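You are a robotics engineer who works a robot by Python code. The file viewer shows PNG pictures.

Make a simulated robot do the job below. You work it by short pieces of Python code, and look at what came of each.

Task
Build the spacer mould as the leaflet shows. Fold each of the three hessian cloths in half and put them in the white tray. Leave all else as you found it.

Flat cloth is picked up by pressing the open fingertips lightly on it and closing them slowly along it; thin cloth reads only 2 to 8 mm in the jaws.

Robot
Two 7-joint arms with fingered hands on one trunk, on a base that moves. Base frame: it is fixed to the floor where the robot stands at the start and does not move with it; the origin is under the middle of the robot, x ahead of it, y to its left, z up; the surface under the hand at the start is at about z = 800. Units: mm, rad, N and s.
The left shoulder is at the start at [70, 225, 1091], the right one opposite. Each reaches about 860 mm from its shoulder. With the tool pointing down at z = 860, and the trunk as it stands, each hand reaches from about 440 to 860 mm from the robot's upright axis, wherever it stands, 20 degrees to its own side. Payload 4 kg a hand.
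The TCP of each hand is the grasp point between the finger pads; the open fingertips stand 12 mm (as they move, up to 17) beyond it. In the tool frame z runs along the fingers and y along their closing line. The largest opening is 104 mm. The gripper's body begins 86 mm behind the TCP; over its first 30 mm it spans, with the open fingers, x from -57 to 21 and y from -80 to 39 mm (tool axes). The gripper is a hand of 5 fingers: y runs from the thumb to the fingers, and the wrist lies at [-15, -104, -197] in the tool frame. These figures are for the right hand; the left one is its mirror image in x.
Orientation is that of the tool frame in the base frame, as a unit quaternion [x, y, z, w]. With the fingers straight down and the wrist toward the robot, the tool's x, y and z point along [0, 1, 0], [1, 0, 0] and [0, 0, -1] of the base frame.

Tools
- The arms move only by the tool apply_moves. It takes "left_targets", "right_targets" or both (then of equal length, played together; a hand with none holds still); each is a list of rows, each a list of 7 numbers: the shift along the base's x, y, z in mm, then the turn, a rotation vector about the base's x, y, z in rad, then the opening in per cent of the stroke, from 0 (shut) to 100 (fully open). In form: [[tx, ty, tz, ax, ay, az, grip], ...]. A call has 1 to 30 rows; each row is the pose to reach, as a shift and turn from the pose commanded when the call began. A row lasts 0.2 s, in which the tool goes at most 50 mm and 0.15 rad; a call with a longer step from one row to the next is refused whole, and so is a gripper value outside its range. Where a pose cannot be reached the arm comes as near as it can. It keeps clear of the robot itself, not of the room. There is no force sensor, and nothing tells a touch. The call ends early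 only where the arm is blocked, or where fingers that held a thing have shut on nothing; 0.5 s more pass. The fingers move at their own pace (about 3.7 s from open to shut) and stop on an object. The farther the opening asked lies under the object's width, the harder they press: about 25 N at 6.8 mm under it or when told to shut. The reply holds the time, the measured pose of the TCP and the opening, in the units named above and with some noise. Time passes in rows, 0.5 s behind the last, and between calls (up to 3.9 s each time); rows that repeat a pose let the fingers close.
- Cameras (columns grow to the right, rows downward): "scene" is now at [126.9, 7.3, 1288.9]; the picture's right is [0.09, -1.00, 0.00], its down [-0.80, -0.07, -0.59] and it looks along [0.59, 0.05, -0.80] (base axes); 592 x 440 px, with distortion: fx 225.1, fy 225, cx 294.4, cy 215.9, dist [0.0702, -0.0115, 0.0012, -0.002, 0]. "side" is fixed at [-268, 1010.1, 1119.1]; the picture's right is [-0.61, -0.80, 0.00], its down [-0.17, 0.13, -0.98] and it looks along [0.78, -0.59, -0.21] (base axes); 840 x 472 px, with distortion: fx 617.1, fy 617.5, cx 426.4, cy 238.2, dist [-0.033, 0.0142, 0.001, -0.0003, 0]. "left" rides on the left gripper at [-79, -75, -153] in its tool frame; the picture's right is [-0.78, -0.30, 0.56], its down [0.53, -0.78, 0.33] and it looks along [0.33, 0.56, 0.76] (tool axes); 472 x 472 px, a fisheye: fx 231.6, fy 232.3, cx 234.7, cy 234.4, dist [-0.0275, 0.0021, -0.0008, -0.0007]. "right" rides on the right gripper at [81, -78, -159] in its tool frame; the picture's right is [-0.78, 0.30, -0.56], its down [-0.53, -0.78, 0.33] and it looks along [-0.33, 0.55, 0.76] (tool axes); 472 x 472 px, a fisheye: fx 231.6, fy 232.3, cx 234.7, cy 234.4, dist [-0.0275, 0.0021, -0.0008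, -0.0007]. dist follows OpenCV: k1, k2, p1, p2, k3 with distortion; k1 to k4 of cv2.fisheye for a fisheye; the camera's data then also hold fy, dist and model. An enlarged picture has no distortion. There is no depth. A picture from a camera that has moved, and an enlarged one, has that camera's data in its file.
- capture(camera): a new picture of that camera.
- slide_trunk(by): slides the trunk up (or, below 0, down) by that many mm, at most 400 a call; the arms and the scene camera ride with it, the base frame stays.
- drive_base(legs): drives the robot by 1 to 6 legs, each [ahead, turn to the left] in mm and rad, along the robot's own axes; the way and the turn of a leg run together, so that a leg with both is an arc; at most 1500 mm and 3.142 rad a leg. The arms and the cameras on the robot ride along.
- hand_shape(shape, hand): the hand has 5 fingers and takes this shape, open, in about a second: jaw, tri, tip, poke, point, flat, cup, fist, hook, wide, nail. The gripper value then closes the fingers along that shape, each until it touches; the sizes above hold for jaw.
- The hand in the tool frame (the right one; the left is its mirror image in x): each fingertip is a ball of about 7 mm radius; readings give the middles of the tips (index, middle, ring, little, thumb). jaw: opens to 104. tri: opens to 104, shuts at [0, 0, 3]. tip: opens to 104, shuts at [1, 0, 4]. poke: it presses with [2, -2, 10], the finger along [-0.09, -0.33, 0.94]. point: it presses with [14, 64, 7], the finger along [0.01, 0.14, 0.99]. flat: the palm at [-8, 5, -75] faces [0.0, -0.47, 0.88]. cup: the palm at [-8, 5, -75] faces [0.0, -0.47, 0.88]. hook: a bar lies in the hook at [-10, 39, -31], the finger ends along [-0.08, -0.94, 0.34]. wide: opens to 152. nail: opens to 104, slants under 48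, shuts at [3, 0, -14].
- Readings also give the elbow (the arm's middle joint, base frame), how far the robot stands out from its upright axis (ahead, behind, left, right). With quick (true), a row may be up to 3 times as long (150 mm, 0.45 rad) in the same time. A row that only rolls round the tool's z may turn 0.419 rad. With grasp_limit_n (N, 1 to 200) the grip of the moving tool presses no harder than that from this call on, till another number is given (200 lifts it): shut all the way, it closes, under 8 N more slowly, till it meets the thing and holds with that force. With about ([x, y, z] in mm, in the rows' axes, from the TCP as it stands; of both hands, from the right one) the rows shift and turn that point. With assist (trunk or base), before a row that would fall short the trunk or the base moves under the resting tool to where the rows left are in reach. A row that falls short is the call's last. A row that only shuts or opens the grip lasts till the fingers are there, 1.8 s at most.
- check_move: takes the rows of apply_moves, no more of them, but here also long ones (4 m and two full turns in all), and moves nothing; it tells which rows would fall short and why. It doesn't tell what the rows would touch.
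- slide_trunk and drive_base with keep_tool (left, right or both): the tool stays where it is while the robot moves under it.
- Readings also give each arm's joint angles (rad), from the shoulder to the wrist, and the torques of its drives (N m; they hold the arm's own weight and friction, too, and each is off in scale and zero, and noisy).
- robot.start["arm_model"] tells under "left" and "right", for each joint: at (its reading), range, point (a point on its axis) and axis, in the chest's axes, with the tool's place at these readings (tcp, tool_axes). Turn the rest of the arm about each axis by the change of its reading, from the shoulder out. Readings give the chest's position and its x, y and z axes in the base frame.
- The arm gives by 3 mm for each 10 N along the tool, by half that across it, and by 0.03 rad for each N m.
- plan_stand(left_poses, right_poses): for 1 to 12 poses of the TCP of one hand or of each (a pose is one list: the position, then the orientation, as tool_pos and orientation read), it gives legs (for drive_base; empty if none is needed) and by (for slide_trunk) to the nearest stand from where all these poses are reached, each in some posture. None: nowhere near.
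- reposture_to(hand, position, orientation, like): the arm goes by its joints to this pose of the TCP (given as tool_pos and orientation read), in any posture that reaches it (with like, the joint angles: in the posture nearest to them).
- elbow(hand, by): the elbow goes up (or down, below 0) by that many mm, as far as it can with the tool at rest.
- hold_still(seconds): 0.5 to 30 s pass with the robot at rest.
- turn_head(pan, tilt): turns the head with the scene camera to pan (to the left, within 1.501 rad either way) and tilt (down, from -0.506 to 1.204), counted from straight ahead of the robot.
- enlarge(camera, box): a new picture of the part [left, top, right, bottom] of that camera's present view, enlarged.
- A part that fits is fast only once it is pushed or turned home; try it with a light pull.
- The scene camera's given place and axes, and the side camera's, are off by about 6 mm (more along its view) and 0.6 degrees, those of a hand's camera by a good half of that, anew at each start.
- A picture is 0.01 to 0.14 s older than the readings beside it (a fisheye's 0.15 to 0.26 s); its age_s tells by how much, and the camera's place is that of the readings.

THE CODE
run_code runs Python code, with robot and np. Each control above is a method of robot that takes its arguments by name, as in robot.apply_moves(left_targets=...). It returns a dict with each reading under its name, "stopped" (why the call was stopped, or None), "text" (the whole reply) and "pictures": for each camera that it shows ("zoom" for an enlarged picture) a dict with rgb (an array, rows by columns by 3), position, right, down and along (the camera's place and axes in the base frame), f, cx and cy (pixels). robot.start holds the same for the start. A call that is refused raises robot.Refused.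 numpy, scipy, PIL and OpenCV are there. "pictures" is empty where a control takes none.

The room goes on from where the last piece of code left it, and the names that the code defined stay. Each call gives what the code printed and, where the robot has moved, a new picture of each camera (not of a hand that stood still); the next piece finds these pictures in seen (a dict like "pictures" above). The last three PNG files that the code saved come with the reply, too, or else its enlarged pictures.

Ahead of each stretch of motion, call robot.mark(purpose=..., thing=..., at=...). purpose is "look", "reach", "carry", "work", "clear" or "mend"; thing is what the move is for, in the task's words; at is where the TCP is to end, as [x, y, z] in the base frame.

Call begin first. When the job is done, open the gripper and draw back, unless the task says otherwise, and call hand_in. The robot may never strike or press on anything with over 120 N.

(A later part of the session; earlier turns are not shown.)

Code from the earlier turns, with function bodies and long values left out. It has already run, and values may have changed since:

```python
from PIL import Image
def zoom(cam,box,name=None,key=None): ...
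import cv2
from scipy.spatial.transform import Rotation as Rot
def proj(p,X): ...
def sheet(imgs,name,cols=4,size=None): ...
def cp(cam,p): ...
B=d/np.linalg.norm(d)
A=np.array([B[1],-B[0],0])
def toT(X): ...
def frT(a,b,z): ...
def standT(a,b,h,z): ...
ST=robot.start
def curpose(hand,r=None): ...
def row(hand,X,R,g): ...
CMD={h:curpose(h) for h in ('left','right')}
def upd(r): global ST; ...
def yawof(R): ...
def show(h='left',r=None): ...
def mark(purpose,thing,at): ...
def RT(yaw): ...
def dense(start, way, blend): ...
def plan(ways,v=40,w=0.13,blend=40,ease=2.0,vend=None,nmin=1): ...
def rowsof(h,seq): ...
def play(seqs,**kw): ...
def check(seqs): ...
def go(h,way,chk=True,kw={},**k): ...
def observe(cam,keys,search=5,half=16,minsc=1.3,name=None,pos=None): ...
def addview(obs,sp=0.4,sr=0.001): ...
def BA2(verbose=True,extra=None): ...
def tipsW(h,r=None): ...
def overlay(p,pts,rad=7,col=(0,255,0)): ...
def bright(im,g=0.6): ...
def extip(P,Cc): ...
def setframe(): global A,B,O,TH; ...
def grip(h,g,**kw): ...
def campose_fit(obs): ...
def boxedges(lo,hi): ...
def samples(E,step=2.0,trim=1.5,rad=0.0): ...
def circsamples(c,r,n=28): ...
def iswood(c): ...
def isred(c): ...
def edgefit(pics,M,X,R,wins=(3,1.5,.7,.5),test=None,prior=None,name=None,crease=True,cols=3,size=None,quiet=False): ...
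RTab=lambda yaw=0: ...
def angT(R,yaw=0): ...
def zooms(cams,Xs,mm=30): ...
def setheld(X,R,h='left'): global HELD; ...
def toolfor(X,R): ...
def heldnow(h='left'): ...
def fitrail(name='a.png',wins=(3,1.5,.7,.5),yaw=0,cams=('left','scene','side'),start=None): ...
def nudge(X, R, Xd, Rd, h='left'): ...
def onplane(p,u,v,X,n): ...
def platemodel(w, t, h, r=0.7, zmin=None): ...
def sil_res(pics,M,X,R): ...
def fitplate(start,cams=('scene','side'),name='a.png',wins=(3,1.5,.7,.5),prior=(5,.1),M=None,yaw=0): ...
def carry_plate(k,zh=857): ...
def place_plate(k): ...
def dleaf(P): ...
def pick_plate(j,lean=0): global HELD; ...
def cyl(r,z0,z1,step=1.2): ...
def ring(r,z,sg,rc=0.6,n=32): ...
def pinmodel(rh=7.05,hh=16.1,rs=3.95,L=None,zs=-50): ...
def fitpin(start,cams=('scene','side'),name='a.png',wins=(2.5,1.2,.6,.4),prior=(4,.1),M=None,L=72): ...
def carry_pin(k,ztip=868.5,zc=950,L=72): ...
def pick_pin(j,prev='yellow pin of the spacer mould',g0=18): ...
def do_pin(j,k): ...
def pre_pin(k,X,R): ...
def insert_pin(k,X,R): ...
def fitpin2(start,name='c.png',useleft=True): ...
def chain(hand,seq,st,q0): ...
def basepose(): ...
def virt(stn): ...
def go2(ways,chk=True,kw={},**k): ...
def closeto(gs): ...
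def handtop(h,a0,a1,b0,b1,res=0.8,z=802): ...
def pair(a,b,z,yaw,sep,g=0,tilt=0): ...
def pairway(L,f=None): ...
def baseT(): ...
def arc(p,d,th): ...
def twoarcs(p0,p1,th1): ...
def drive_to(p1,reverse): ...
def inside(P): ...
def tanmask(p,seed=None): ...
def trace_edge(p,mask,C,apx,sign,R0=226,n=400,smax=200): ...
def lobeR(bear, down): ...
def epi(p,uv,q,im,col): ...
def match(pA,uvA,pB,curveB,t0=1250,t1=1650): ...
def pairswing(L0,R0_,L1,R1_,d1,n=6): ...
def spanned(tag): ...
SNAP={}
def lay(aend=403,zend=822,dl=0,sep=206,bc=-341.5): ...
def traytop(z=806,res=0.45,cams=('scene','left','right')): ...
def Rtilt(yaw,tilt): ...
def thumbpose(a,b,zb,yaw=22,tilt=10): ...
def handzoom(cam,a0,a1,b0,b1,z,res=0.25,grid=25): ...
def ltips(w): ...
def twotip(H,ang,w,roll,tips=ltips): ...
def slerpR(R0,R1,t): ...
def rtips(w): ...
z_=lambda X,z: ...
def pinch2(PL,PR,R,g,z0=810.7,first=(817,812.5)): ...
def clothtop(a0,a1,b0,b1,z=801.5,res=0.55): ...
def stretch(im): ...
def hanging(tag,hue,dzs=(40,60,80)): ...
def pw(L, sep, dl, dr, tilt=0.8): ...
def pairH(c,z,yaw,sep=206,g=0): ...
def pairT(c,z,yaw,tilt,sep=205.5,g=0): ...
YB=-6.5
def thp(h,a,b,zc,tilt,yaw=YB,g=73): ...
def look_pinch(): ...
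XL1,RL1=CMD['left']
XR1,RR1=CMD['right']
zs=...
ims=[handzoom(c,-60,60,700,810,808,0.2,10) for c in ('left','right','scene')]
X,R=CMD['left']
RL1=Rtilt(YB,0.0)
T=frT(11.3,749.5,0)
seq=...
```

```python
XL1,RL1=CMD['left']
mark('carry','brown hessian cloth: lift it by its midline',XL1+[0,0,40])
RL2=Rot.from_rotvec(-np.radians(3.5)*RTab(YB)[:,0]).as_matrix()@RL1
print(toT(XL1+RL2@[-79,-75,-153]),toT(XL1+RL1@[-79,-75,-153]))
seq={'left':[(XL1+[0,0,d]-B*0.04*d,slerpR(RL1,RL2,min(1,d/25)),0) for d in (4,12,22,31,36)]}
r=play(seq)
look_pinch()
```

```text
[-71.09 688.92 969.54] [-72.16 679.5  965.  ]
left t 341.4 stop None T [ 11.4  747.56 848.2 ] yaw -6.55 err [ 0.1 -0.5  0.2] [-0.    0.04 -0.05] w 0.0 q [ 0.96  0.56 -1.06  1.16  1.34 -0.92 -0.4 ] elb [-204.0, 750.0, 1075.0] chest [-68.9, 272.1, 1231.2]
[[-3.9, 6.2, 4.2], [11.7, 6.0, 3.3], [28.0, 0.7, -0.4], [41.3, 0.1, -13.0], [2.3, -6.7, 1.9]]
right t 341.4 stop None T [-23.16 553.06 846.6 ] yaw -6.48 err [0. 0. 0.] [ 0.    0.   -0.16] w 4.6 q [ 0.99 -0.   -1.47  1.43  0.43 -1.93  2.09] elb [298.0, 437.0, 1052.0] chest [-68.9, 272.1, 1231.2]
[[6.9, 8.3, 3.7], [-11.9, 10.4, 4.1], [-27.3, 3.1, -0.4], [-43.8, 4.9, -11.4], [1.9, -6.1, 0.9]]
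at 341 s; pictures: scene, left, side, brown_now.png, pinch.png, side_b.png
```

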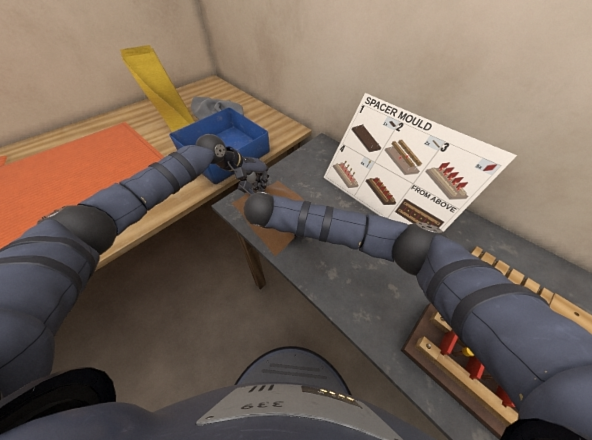

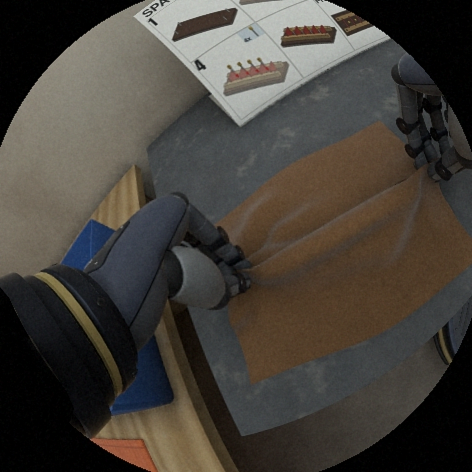

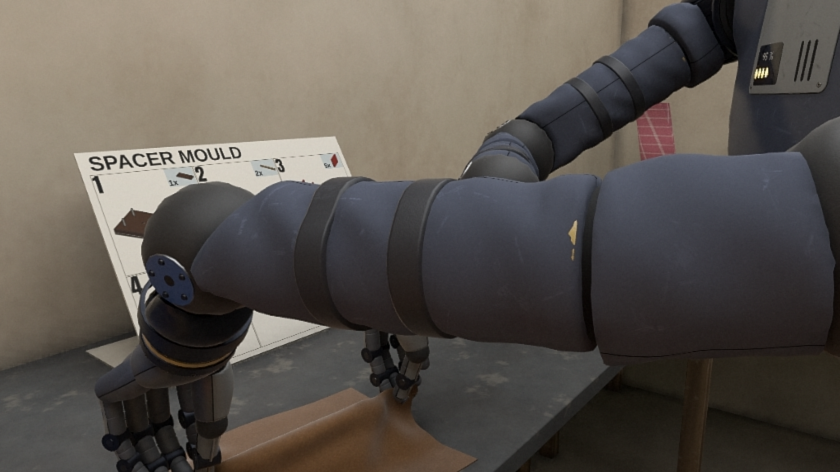

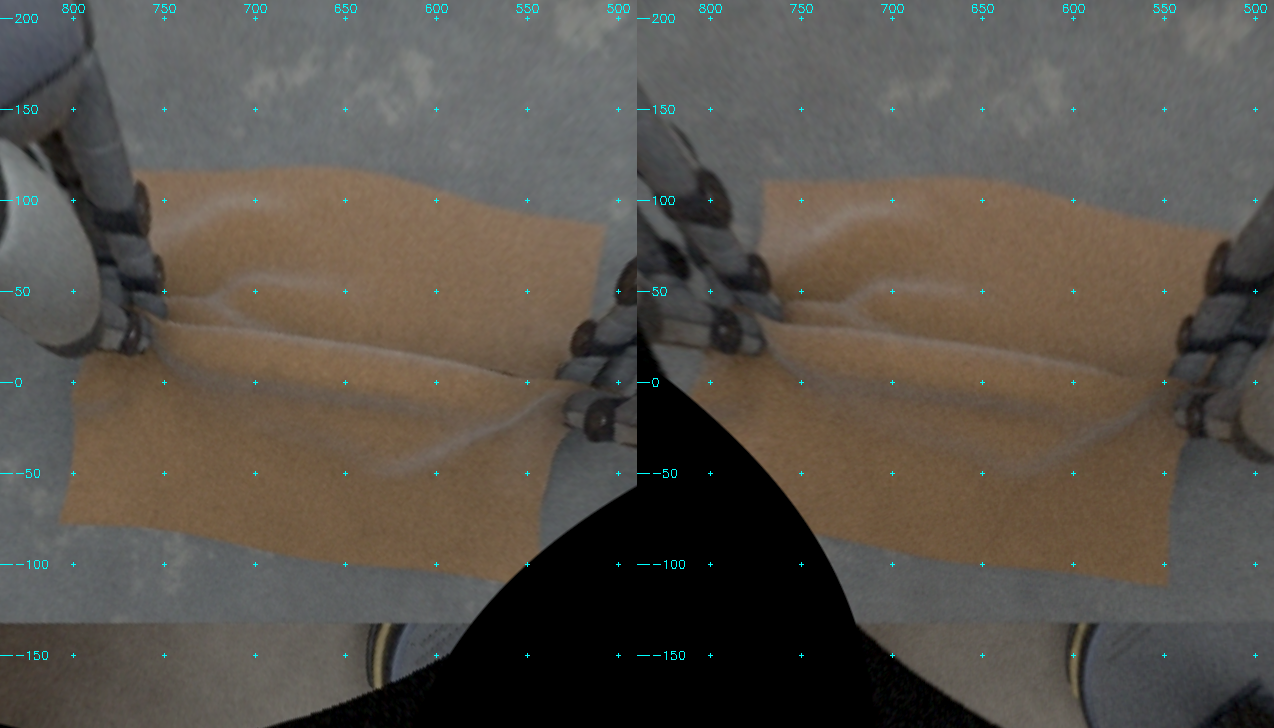

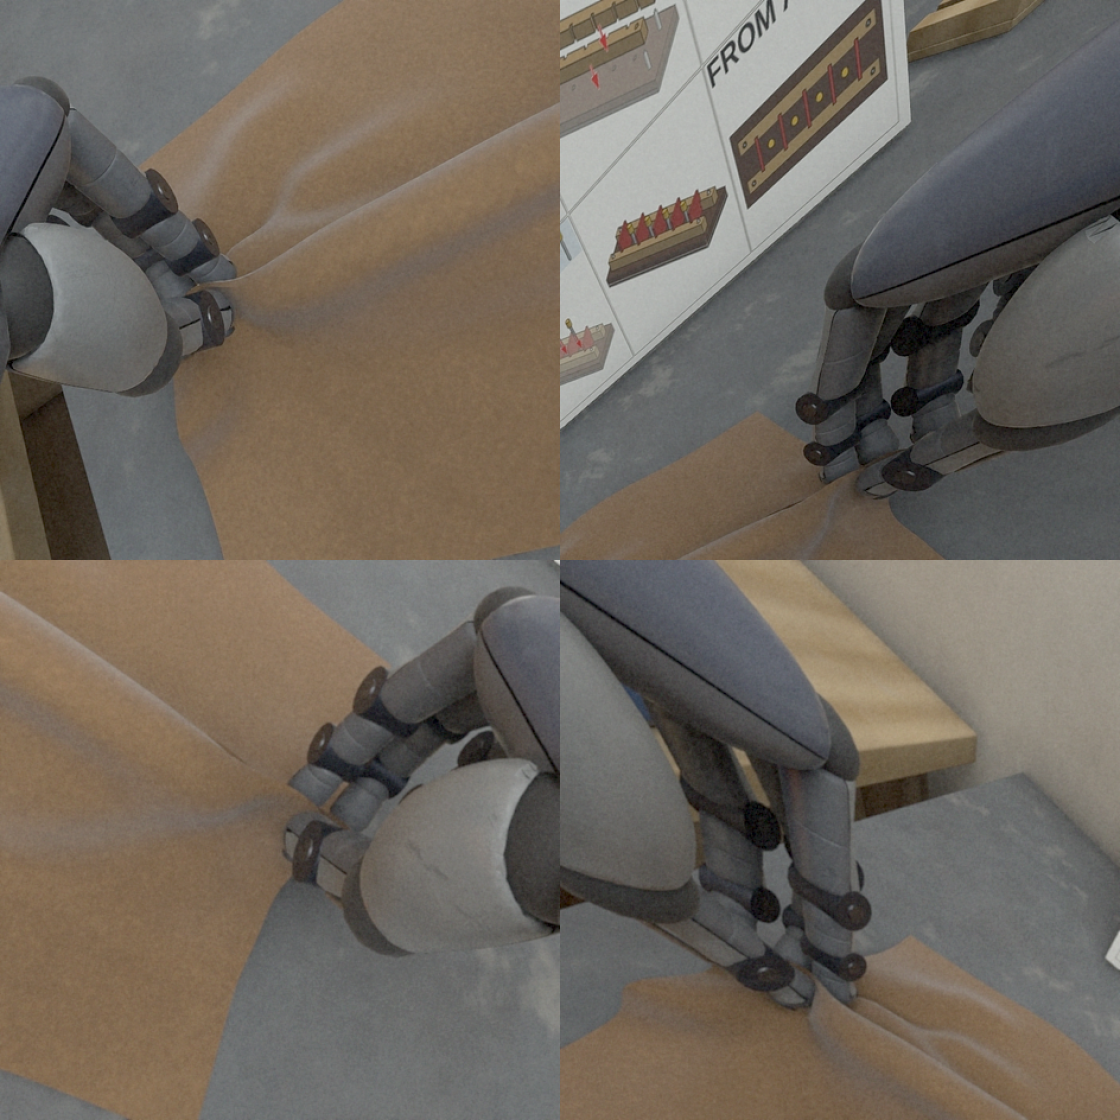

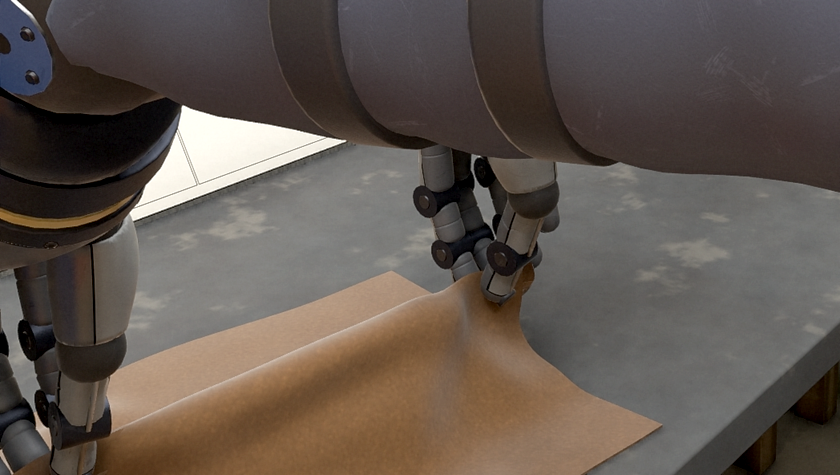

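```python
xl,Rl=CMD['left']; xr,Rr=CMD['right']
C0=(xl+xr)/2; d=xl-xr; y0=np.degrees(np.arctan2(d@B,d@A))-90; SEP=np.linalg.norm(d[:2])-1.5
F0=RTab(y0); REL={'left':F0.T@Rl,'right':F0.T@Rr}; print(toT(C0),y0,SEP)
def rigid(a,b,z,yaw,tilt,g=0,sep=None):
    F=RTab(yaw); Ft=Rot.from_rotvec(-np.radians(tilt)*F[:,1]).as_matrix()@F; C=frT(a,b,z); s=sep or SEP
    return {'left':(C+F[:,1]*s/2,Ft@REL['left'],g),'right':(C-F[:,1]*s/2,Ft@REL['right'],g)}
def rway(L): P=[rigid(*l) for l in L]; return {h:[p[h] for p in P] for h in ('left','right')}
bt=baseT(); hd=np.degrees(bt[2]); u=np.array([np.cos(bt[2]),np.sin(bt[2])]); car=bt[:2]+u*650
c=toT(C0)
wl=rway([(c[0]+6,c[1],915,y0+4,3),(40,642,990,14,25),(car[0],car[1],1085,hd,82)])
s=plan(wl,v=[24,32,36],w=0.14,blend=30,ease=1.6); ok=check(s)
# the same poses as they will be at the tray stand
f=virt(standT(-340,-308,0,1231))
wt=rway([(310,-308,1085,0,82),(215,-330,1010,0,35),(175,-343,962,0,5),(255,-343,950,0,0),(325,-343,917,0,0),(372,-343,878,0,0),(398,-343,843,0,0)])
s2=plan({h:wl[h]+[f(*p) for p in wt[h]] for h in wl},v=45,w=0.2); check(s2)
```

```text
[ -5.93 650.56 847.3 ] -10.022249258514677 196.5189048402746
16 rows: every row is in reach
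25 rows: every row is in reach
at 341 s; pictures: scene, side
```

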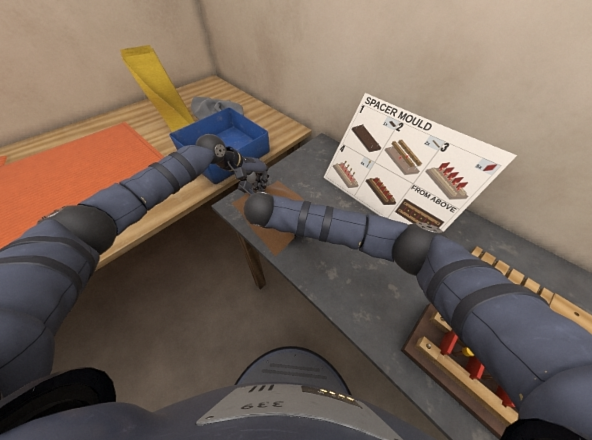

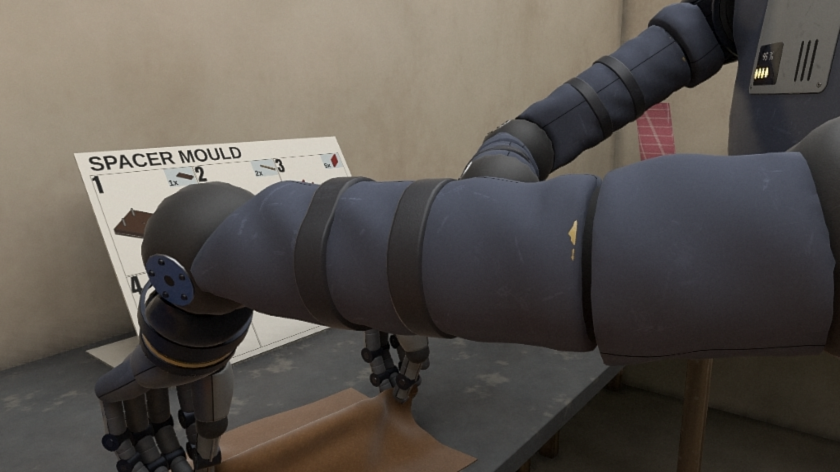

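```python
mark('carry','brown hessian cloth: lift it folded',wl['right'][-1][0])
r=play(s); show('left'); show('right'); print(ST['left_fingertips'],ST['right_fingertips'])
def pz(): return [zoom('left',[215,250,295,330]),zoom('right',[177,250,257,330]),zoom('left',[392,120,472,200]),zoom('right',[0,110,80,190])]
P0=pz()
if not r['stopped']:
    r=upd(robot.hold_still(seconds=1.5)); print(r['time_s'],r['left_gripper_width'],r['right_gripper_width'],ST['left_fingertips'],ST['right_fingertips'])
P1=pz()
sheet([stretch(z['rgb']) for z in P0+P1],'pinch.png',cols=4,size=420)
ps=cp('scene',robot.capture(camera='scene')['pictures']['scene'])
uv=proj(ps,np.array([curpose('left')[0],curpose('right')[0]])); print(uv)
zs=zoom('scene',[int(uv[0,0])-35,int(uv[:,1].min())-20,int(uv[1,0])+35,int(uv[:,1].max())+70]); Image.fromarray(stretch(zs['rgb'])).save('scene_z.png')
```

```text
left t 345.6 stop None T [  54.16  695.28 1085.4 ] yaw 60.56 err [-0.26 -0.64  0.4 ] [ 0.08  0.28 -0.2 ] w 0.0 q [ 0.38  0.29 -0.65  1.73 -1.57 -0.66  1.84] elb [-203.0, 614.0, 939.0] chest [-68.8, 272.0, 1231.0]
right t 345.6 stop None T [ 177.48  542.86 1084.8 ] yaw 64.32 err [-0.06  0.12 -0.2 ] [-0.23 -0.07 -0.12] w 3.5 q [ 1.43  0.5  -2.1   1.74 -0.82 -1.63  2.11] elb [442.0, 356.0, 1180.0] chest [-68.8, 272.0, 1231.0]
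[[-3.9, 6.2, 4.2], [10.8, 6.5, 2.8], [28.0, 0.7, -0.4], [41.3, 0.1, -13.0], [2.3, -6.7, 1.9]] [[4.8, 10.3, 3.6], [-11.4, 9.7, 4.0], [-28.3, 2.4, -0.3], [-43.0, 3.6, -11.9], [2.0, -5.2, 1.2]]
348.1 0.0 3.5 [[-3.9, 6.2, 4.2], [10.8, 6.5, 2.8], [28.0, 0.7, -0.4], [41.3, 0.1, -13.0], [2.3, -6.7, 1.9]] [[4.8, 10.3, 3.6], [-11.4, 9.7, 4.0], [-28.3, 2.4, -0.3], [-43.0, 3.6, -11.9], [2.0, -5.2, 1.2]]
[[275.44 126.23]
 [353.46 130.74]]
at 348 s; pictures: scene, right, left, side, pinch.png, scene_z.png
```

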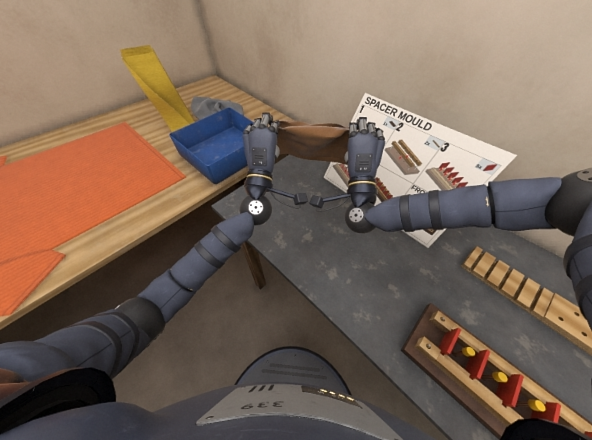

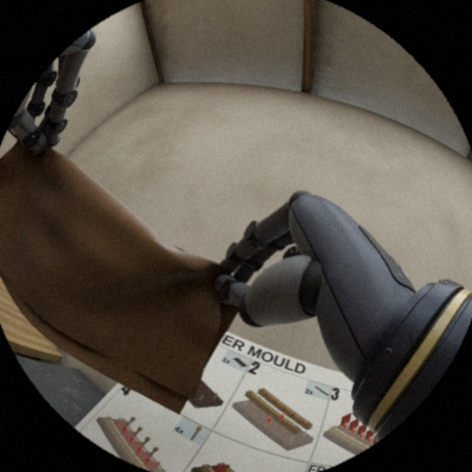

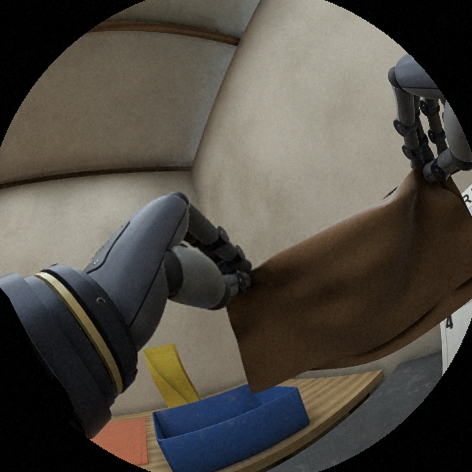

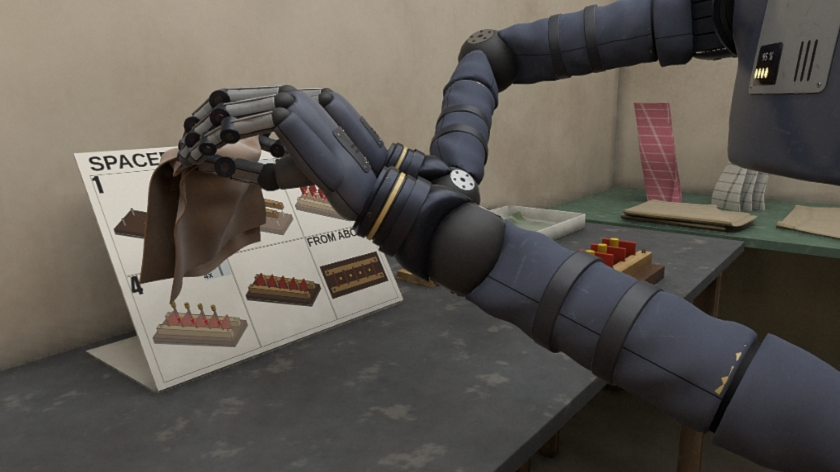

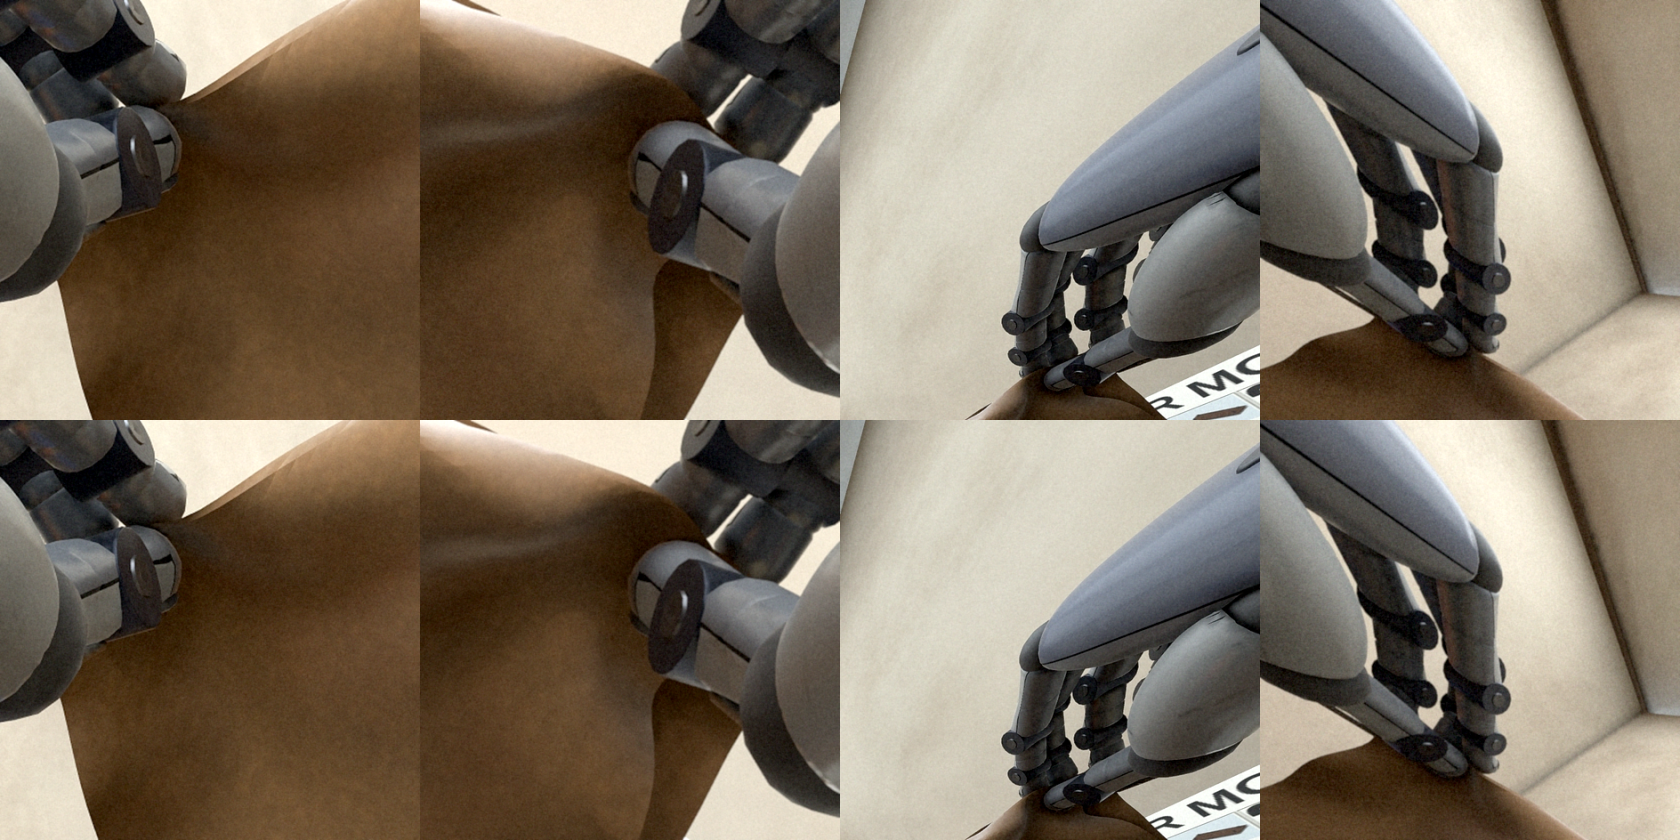

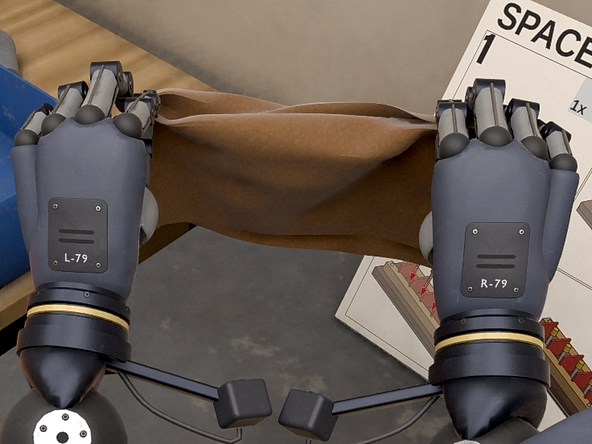

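```python
zs=[zoom('side',[130,110,270,250]),zoom('left',[215,255,275,315]),zoom('right',[195,255,255,315]),zoom('right',[5,125,65,185]),zoom('left',[400,145,460,205]),zoom('side',[120,130,300,330])]
sheet([bright(stretch(z['rgb']),.7) for z in zs],'pinch.png',cols=3,size=560)
zs=[zoom('scene',[262,110,302,150]),zoom('scene',[330,110,370,150])]
sheet([bright(stretch(z['rgb']),.8) for z in zs]+[bright(stretch(P0[0]['rgb']),.7),bright(stretch(P1[0]['rgb']),.7)],'scene_z.png',cols=2,size=600)
```

```text
at 348 s; pictures: pinch.png, scene_z.png
```

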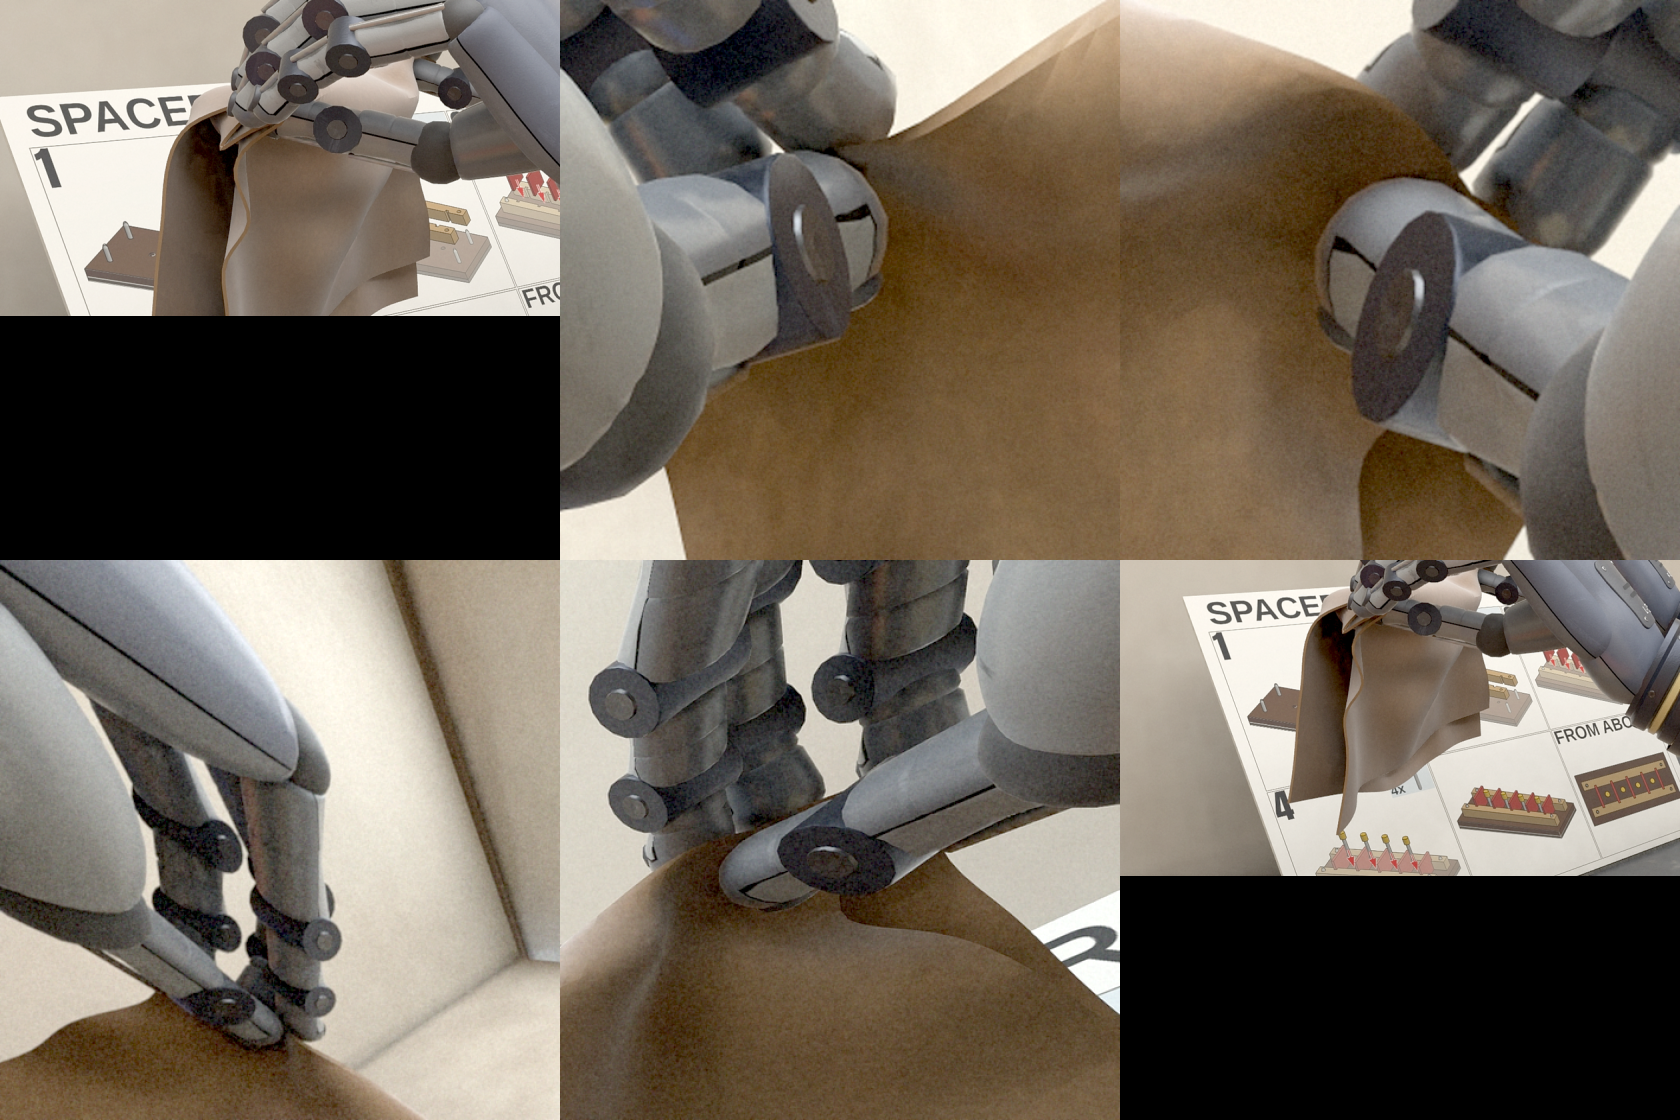

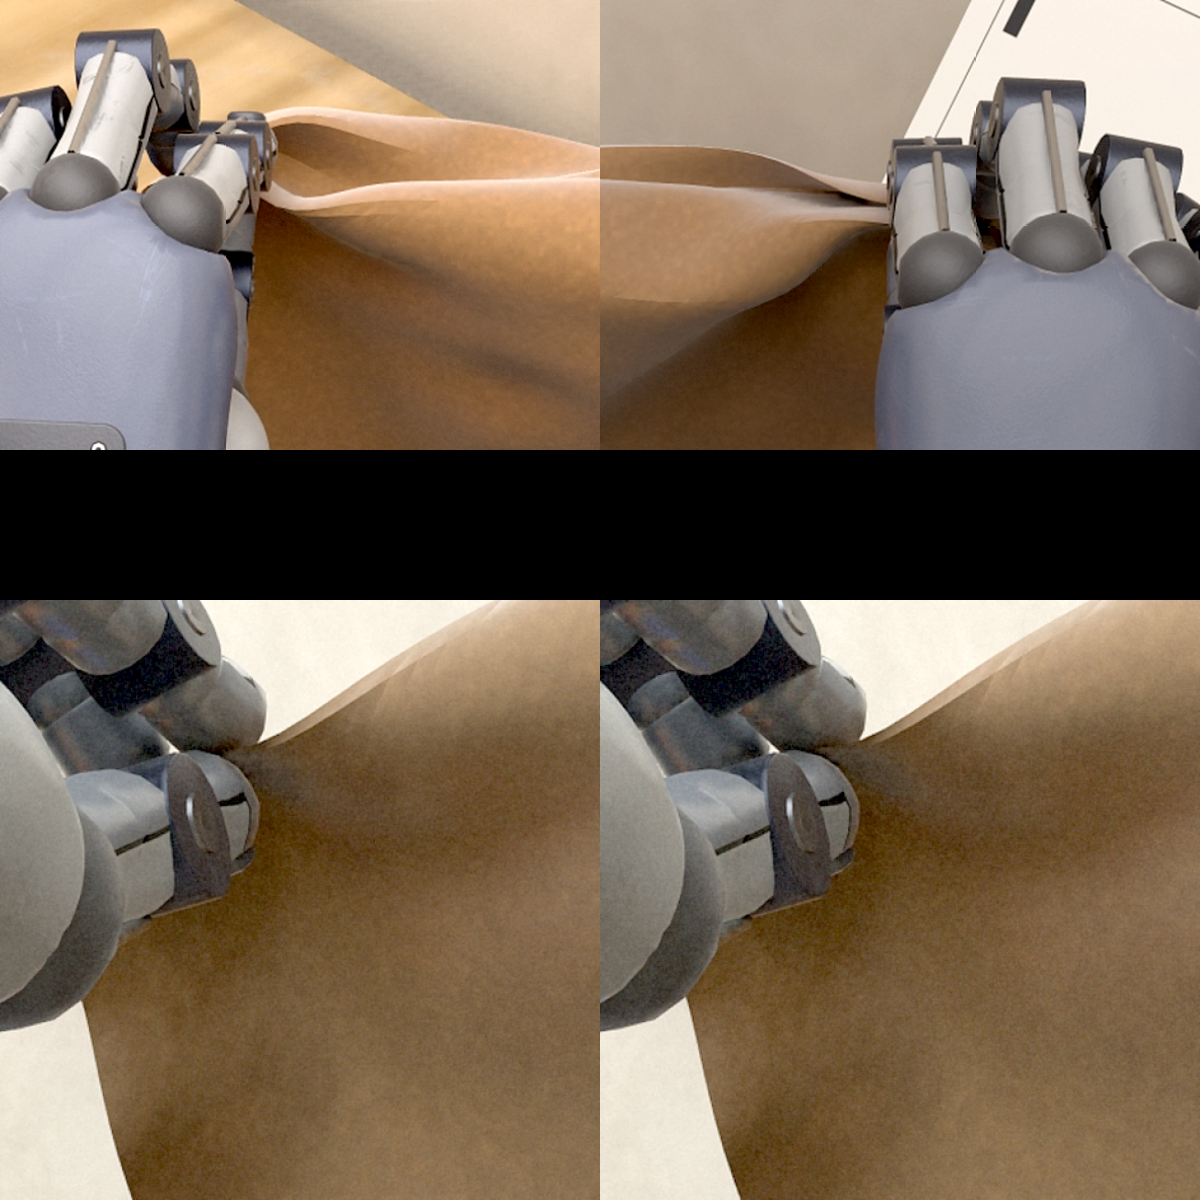

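```python
mark('carry','brown hessian cloth: take it to the white tray',frT(398,-440,843))
r=drive_to([-340,-308,0.0],True)
print(ST['left_fingertips'],ST['right_fingertips'])
def tipgap(h):
    t=np.array(ST[h+'_fingertips']); return np.linalg.norm(t[0]-t[4])
def hanging2(tag):
    # seen from the left hand camera: cloth below the line between the hands
    xl=curpose('left')[0]; xr=curpose('right')[0]; pc=cp('left',robot.capture(camera='left')['pictures']['left']); fr=[]
    hsv=cv2.cvtColor(np.asarray(pc['rgb']).astype(np.float32)/255,cv2.COLOR_RGB2HSV)
    for t in (.15,.5,.85):
        P=np.array([xl+(xr-xl)*(t+dt)+[0,0,-dz] for dt in (-.04,0,.04) for dz in (35,50,65)]); uv=np.round(proj(pc,P)).astype(int); c=hsv[np.clip(uv[:,1],0,471),np.clip(uv[:,0],0,471)]
        fr.append(np.mean((c[:,0]>8)&(c[:,0]<40)&(c[:,1]>0.4)))
    SNAP[tag]=[pc,robot.capture(camera='side')['pictures']['side']]; print(tag,fr); return min(fr)>0.4
good=(not r['stopped']) and hanging2('b_up'); print(tipgap('left'),tipgap('right'))
if good:
    wt=rway([(222,-328,1018,0,38),(178,-341,968,0,8),(195,-342,946,0,1),(255,-342,941,0,0),(325,-342,913,0,0),(372,-342,877,0,0),(398,-342,843,0,0)])
    r=go2(wt,v=[38,32,24,26,24,20,14],w=0.145,blend=22,ease=1.8)
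    sheet(traytop(z=814,res=0.5),'tray_now.png',cols=2)
    z=zoom('side',[440,160,620,260],'side_tray.png')
sheet(SNAP['b_up'],'up.png',cols=2)
```

```text
[[0, 0.990538679510858], [-522.4273220632759, 0], [0, -1.6676185769485192]]
None [-341.48 -310.48    0.02]
left t 357.5 stop None T [ 307.16 -202.19 1084.8 ] yaw 23.75 err [0. 0. 0.] [0. 0. 0.] w 0.0 q [ 0.38  0.28 -0.65  1.73 -1.57 -0.67  1.84] elb [227.0, 135.1, 939.0] chest [122.2, -216.8, 1231.0]
right t 357.5 stop None T [ 309.62 -398.55 1084.5 ] yaw 25.71 err [0. 0. 0.] [0. 0. 0.] w 3.5 q [ 1.43  0.51 -2.1   1.74 -0.82 -1.62  2.11] elb [576.0, -465.0, 1179.0] chest [122.2, -216.8, 1231.0]
[[-3.9, 6.2, 4.2], [10.8, 6.5, 2.8], [28.0, 0.7, -0.4], [41.3, 0.1, -13.0], [2.3, -6.7, 1.9]] [[4.8, 10.3, 3.6], [-11.4, 9.7, 4.0], [-28.3, 2.4, -0.3], [-43.0, 3.6, -11.9], [2.0, -5.2, 1.2]]
b_up [np.float64(1.0), np.float64(1.0), np.float64(1.0)]
14.496206400296595 15.932670836994028
24 rows: every row is in reach
left t 363.0 stop None T [ 398.21 -243.13  843.9 ] yaw 3.41 err [0.21 0.61 0.9 ] [ 0.15 -0.12 -0.11] w 0.0 q [ 0.98 -0.02 -0.71  0.7   0.26 -0.97  0.62] elb [400.0, 81.0, 1061.0] chest [121.9, -216.2, 1231.6]
right t 363.0 stop None T [ 398.16 -439.91  842.7 ] yaw 3.72 err [ 0.16  0.35 -0.3 ] [-0.16 -0.04  0.02] w 3.2 q [ 1.38  0.29 -1.91  0.85  1.16 -0.65  0.87] elb [577.0, -392.0, 1163.0] chest [121.9, -216.2, 1231.6]
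at 363 s; pictures: scene, right, left, side, tray_now.png, side_tray.png, up.png
```

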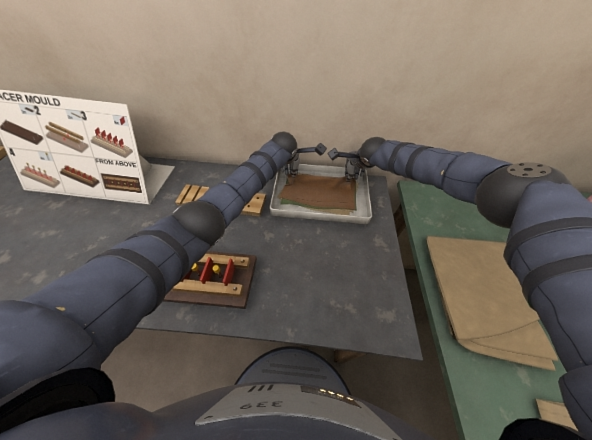

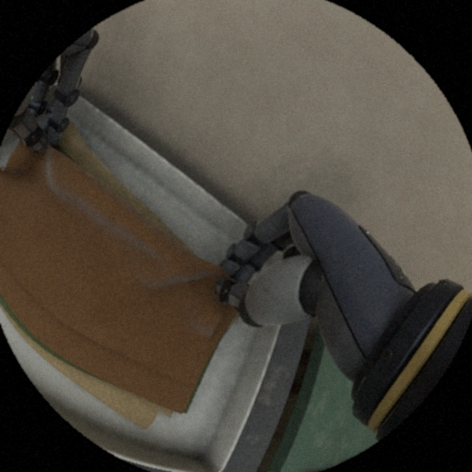

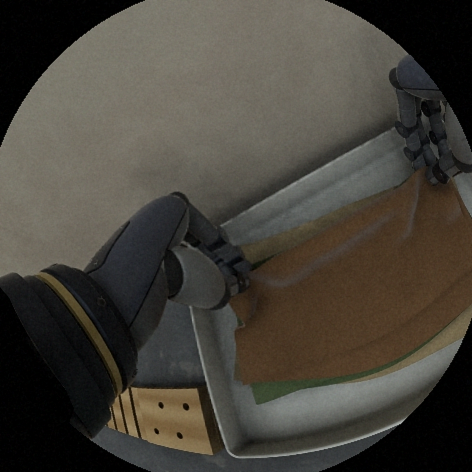

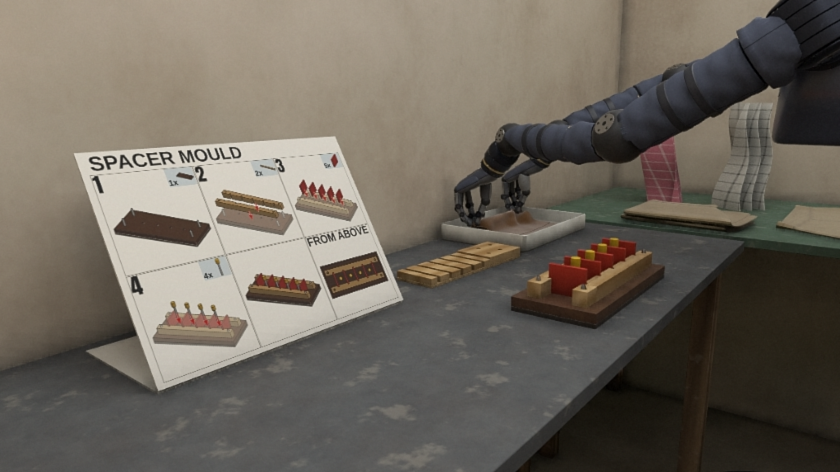

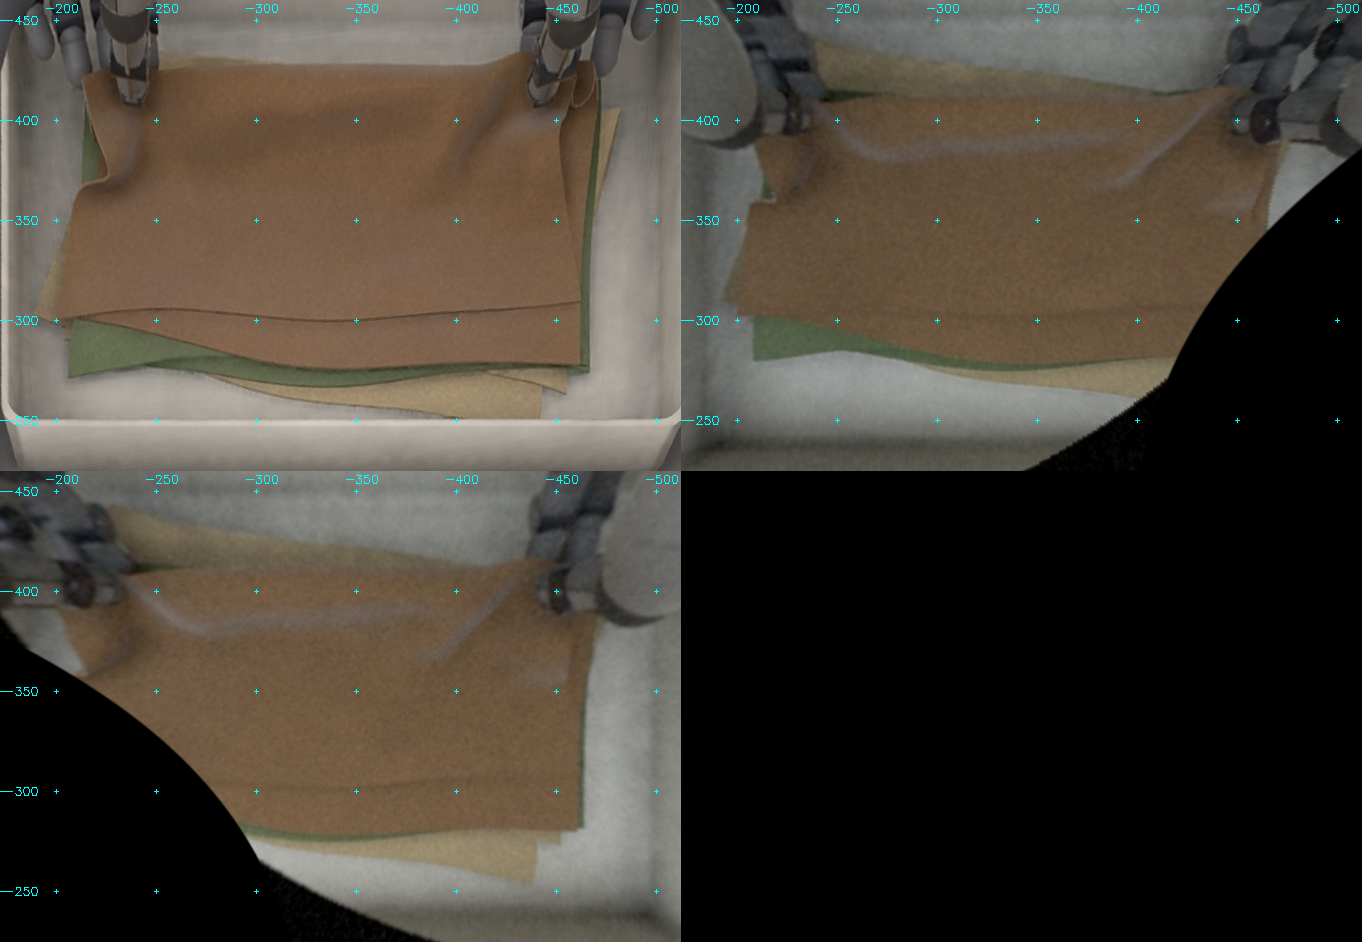

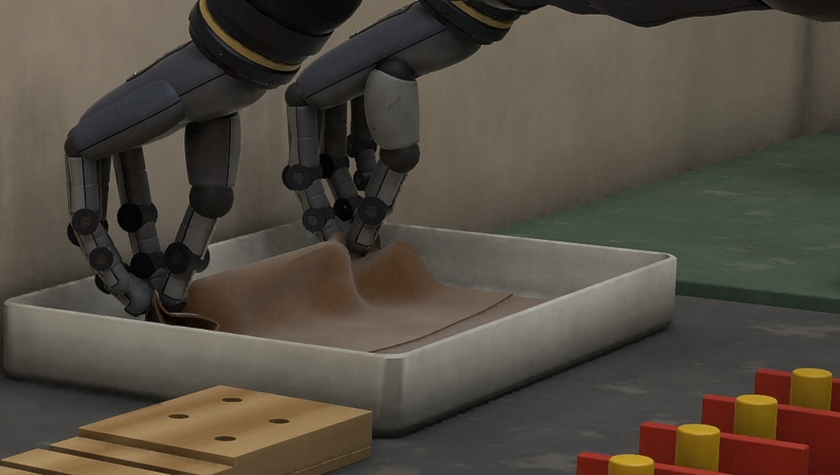

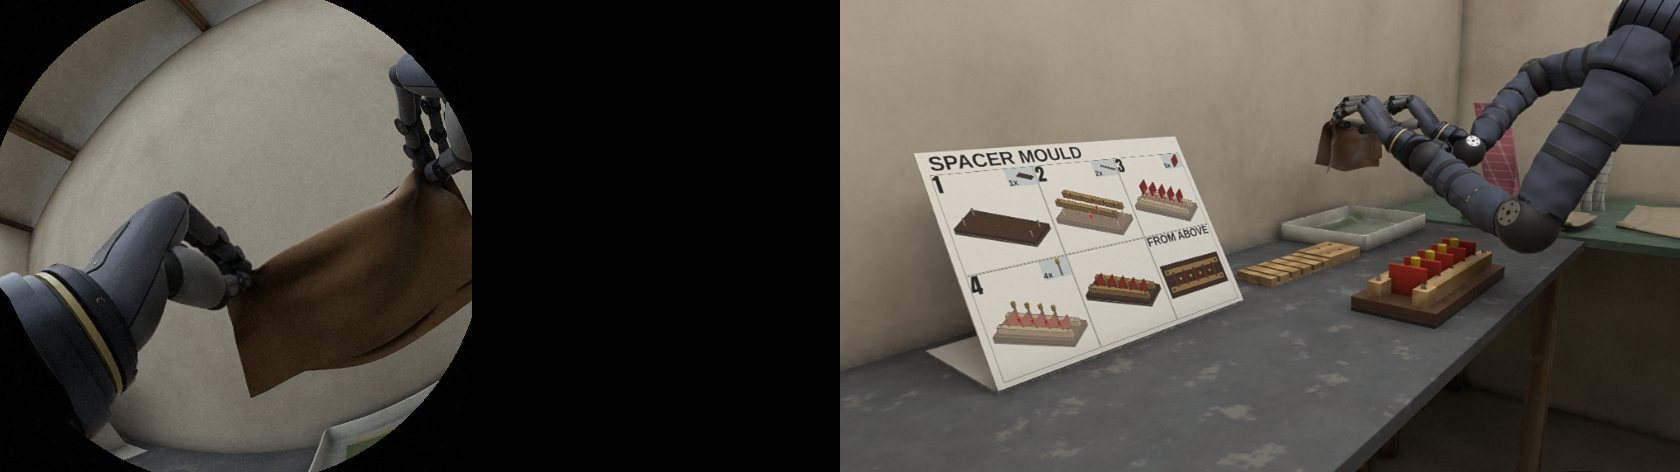

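```python
mark('clear','brown hessian cloth',CMD['right'][0]+[0,0,60])
seq={}
for h,k,dz0 in (('left',10,-6),('right',6,-2)):
    X,R=CMD[h]
    seq[h]=[(X+[0,0,dz]+A*da,R,g) for da,dz,g in [(k*.4,dz0*.4,0),(k*.85,dz0*.85,0),(k,dz0,28),(k+1,dz0-1,28),(k+2,dz0-1,28),(k+3,dz0,28),(k+3,dz0+4,28),(k+3,8,30),(k,22,34),(k-8,42,40),(k-20,58,45),(k-30,66,50)]]
r=play(seq); show('left'); show('right')
sheet(traytop(z=816,res=0.5),'tray_now.png',cols=2)
z=zoom('side',[440,160,620,260],'side_tray.png')
```

```text
left t 365.9 stop None T [ 377.23 -242.64  909.1 ] yaw 3.50 err [-0.77  1.1   0.1 ] [ 0.21 -0.02 -0.02] w 50.2 q [ 1.03  0.13 -0.91  1.02  0.42 -1.19  0.76] elb [392.0, 130.0, 1074.0] chest [121.9, -216.4, 1231.2]
right t 365.9 stop None T [ 373.94 -440.57  909.2 ] yaw 3.66 err [-0.06 -0.31  0.2 ] [-0.06 -0.11 -0.05] w 50.0 q [ 1.53  0.41 -1.93  1.16  1.11 -0.77  1.01] elb [583.0, -433.0, 1212.0] chest [121.9, -216.4, 1231.2]
at 366 s; pictures: scene, right, left, side, tray_now.png, side_tray.png
```

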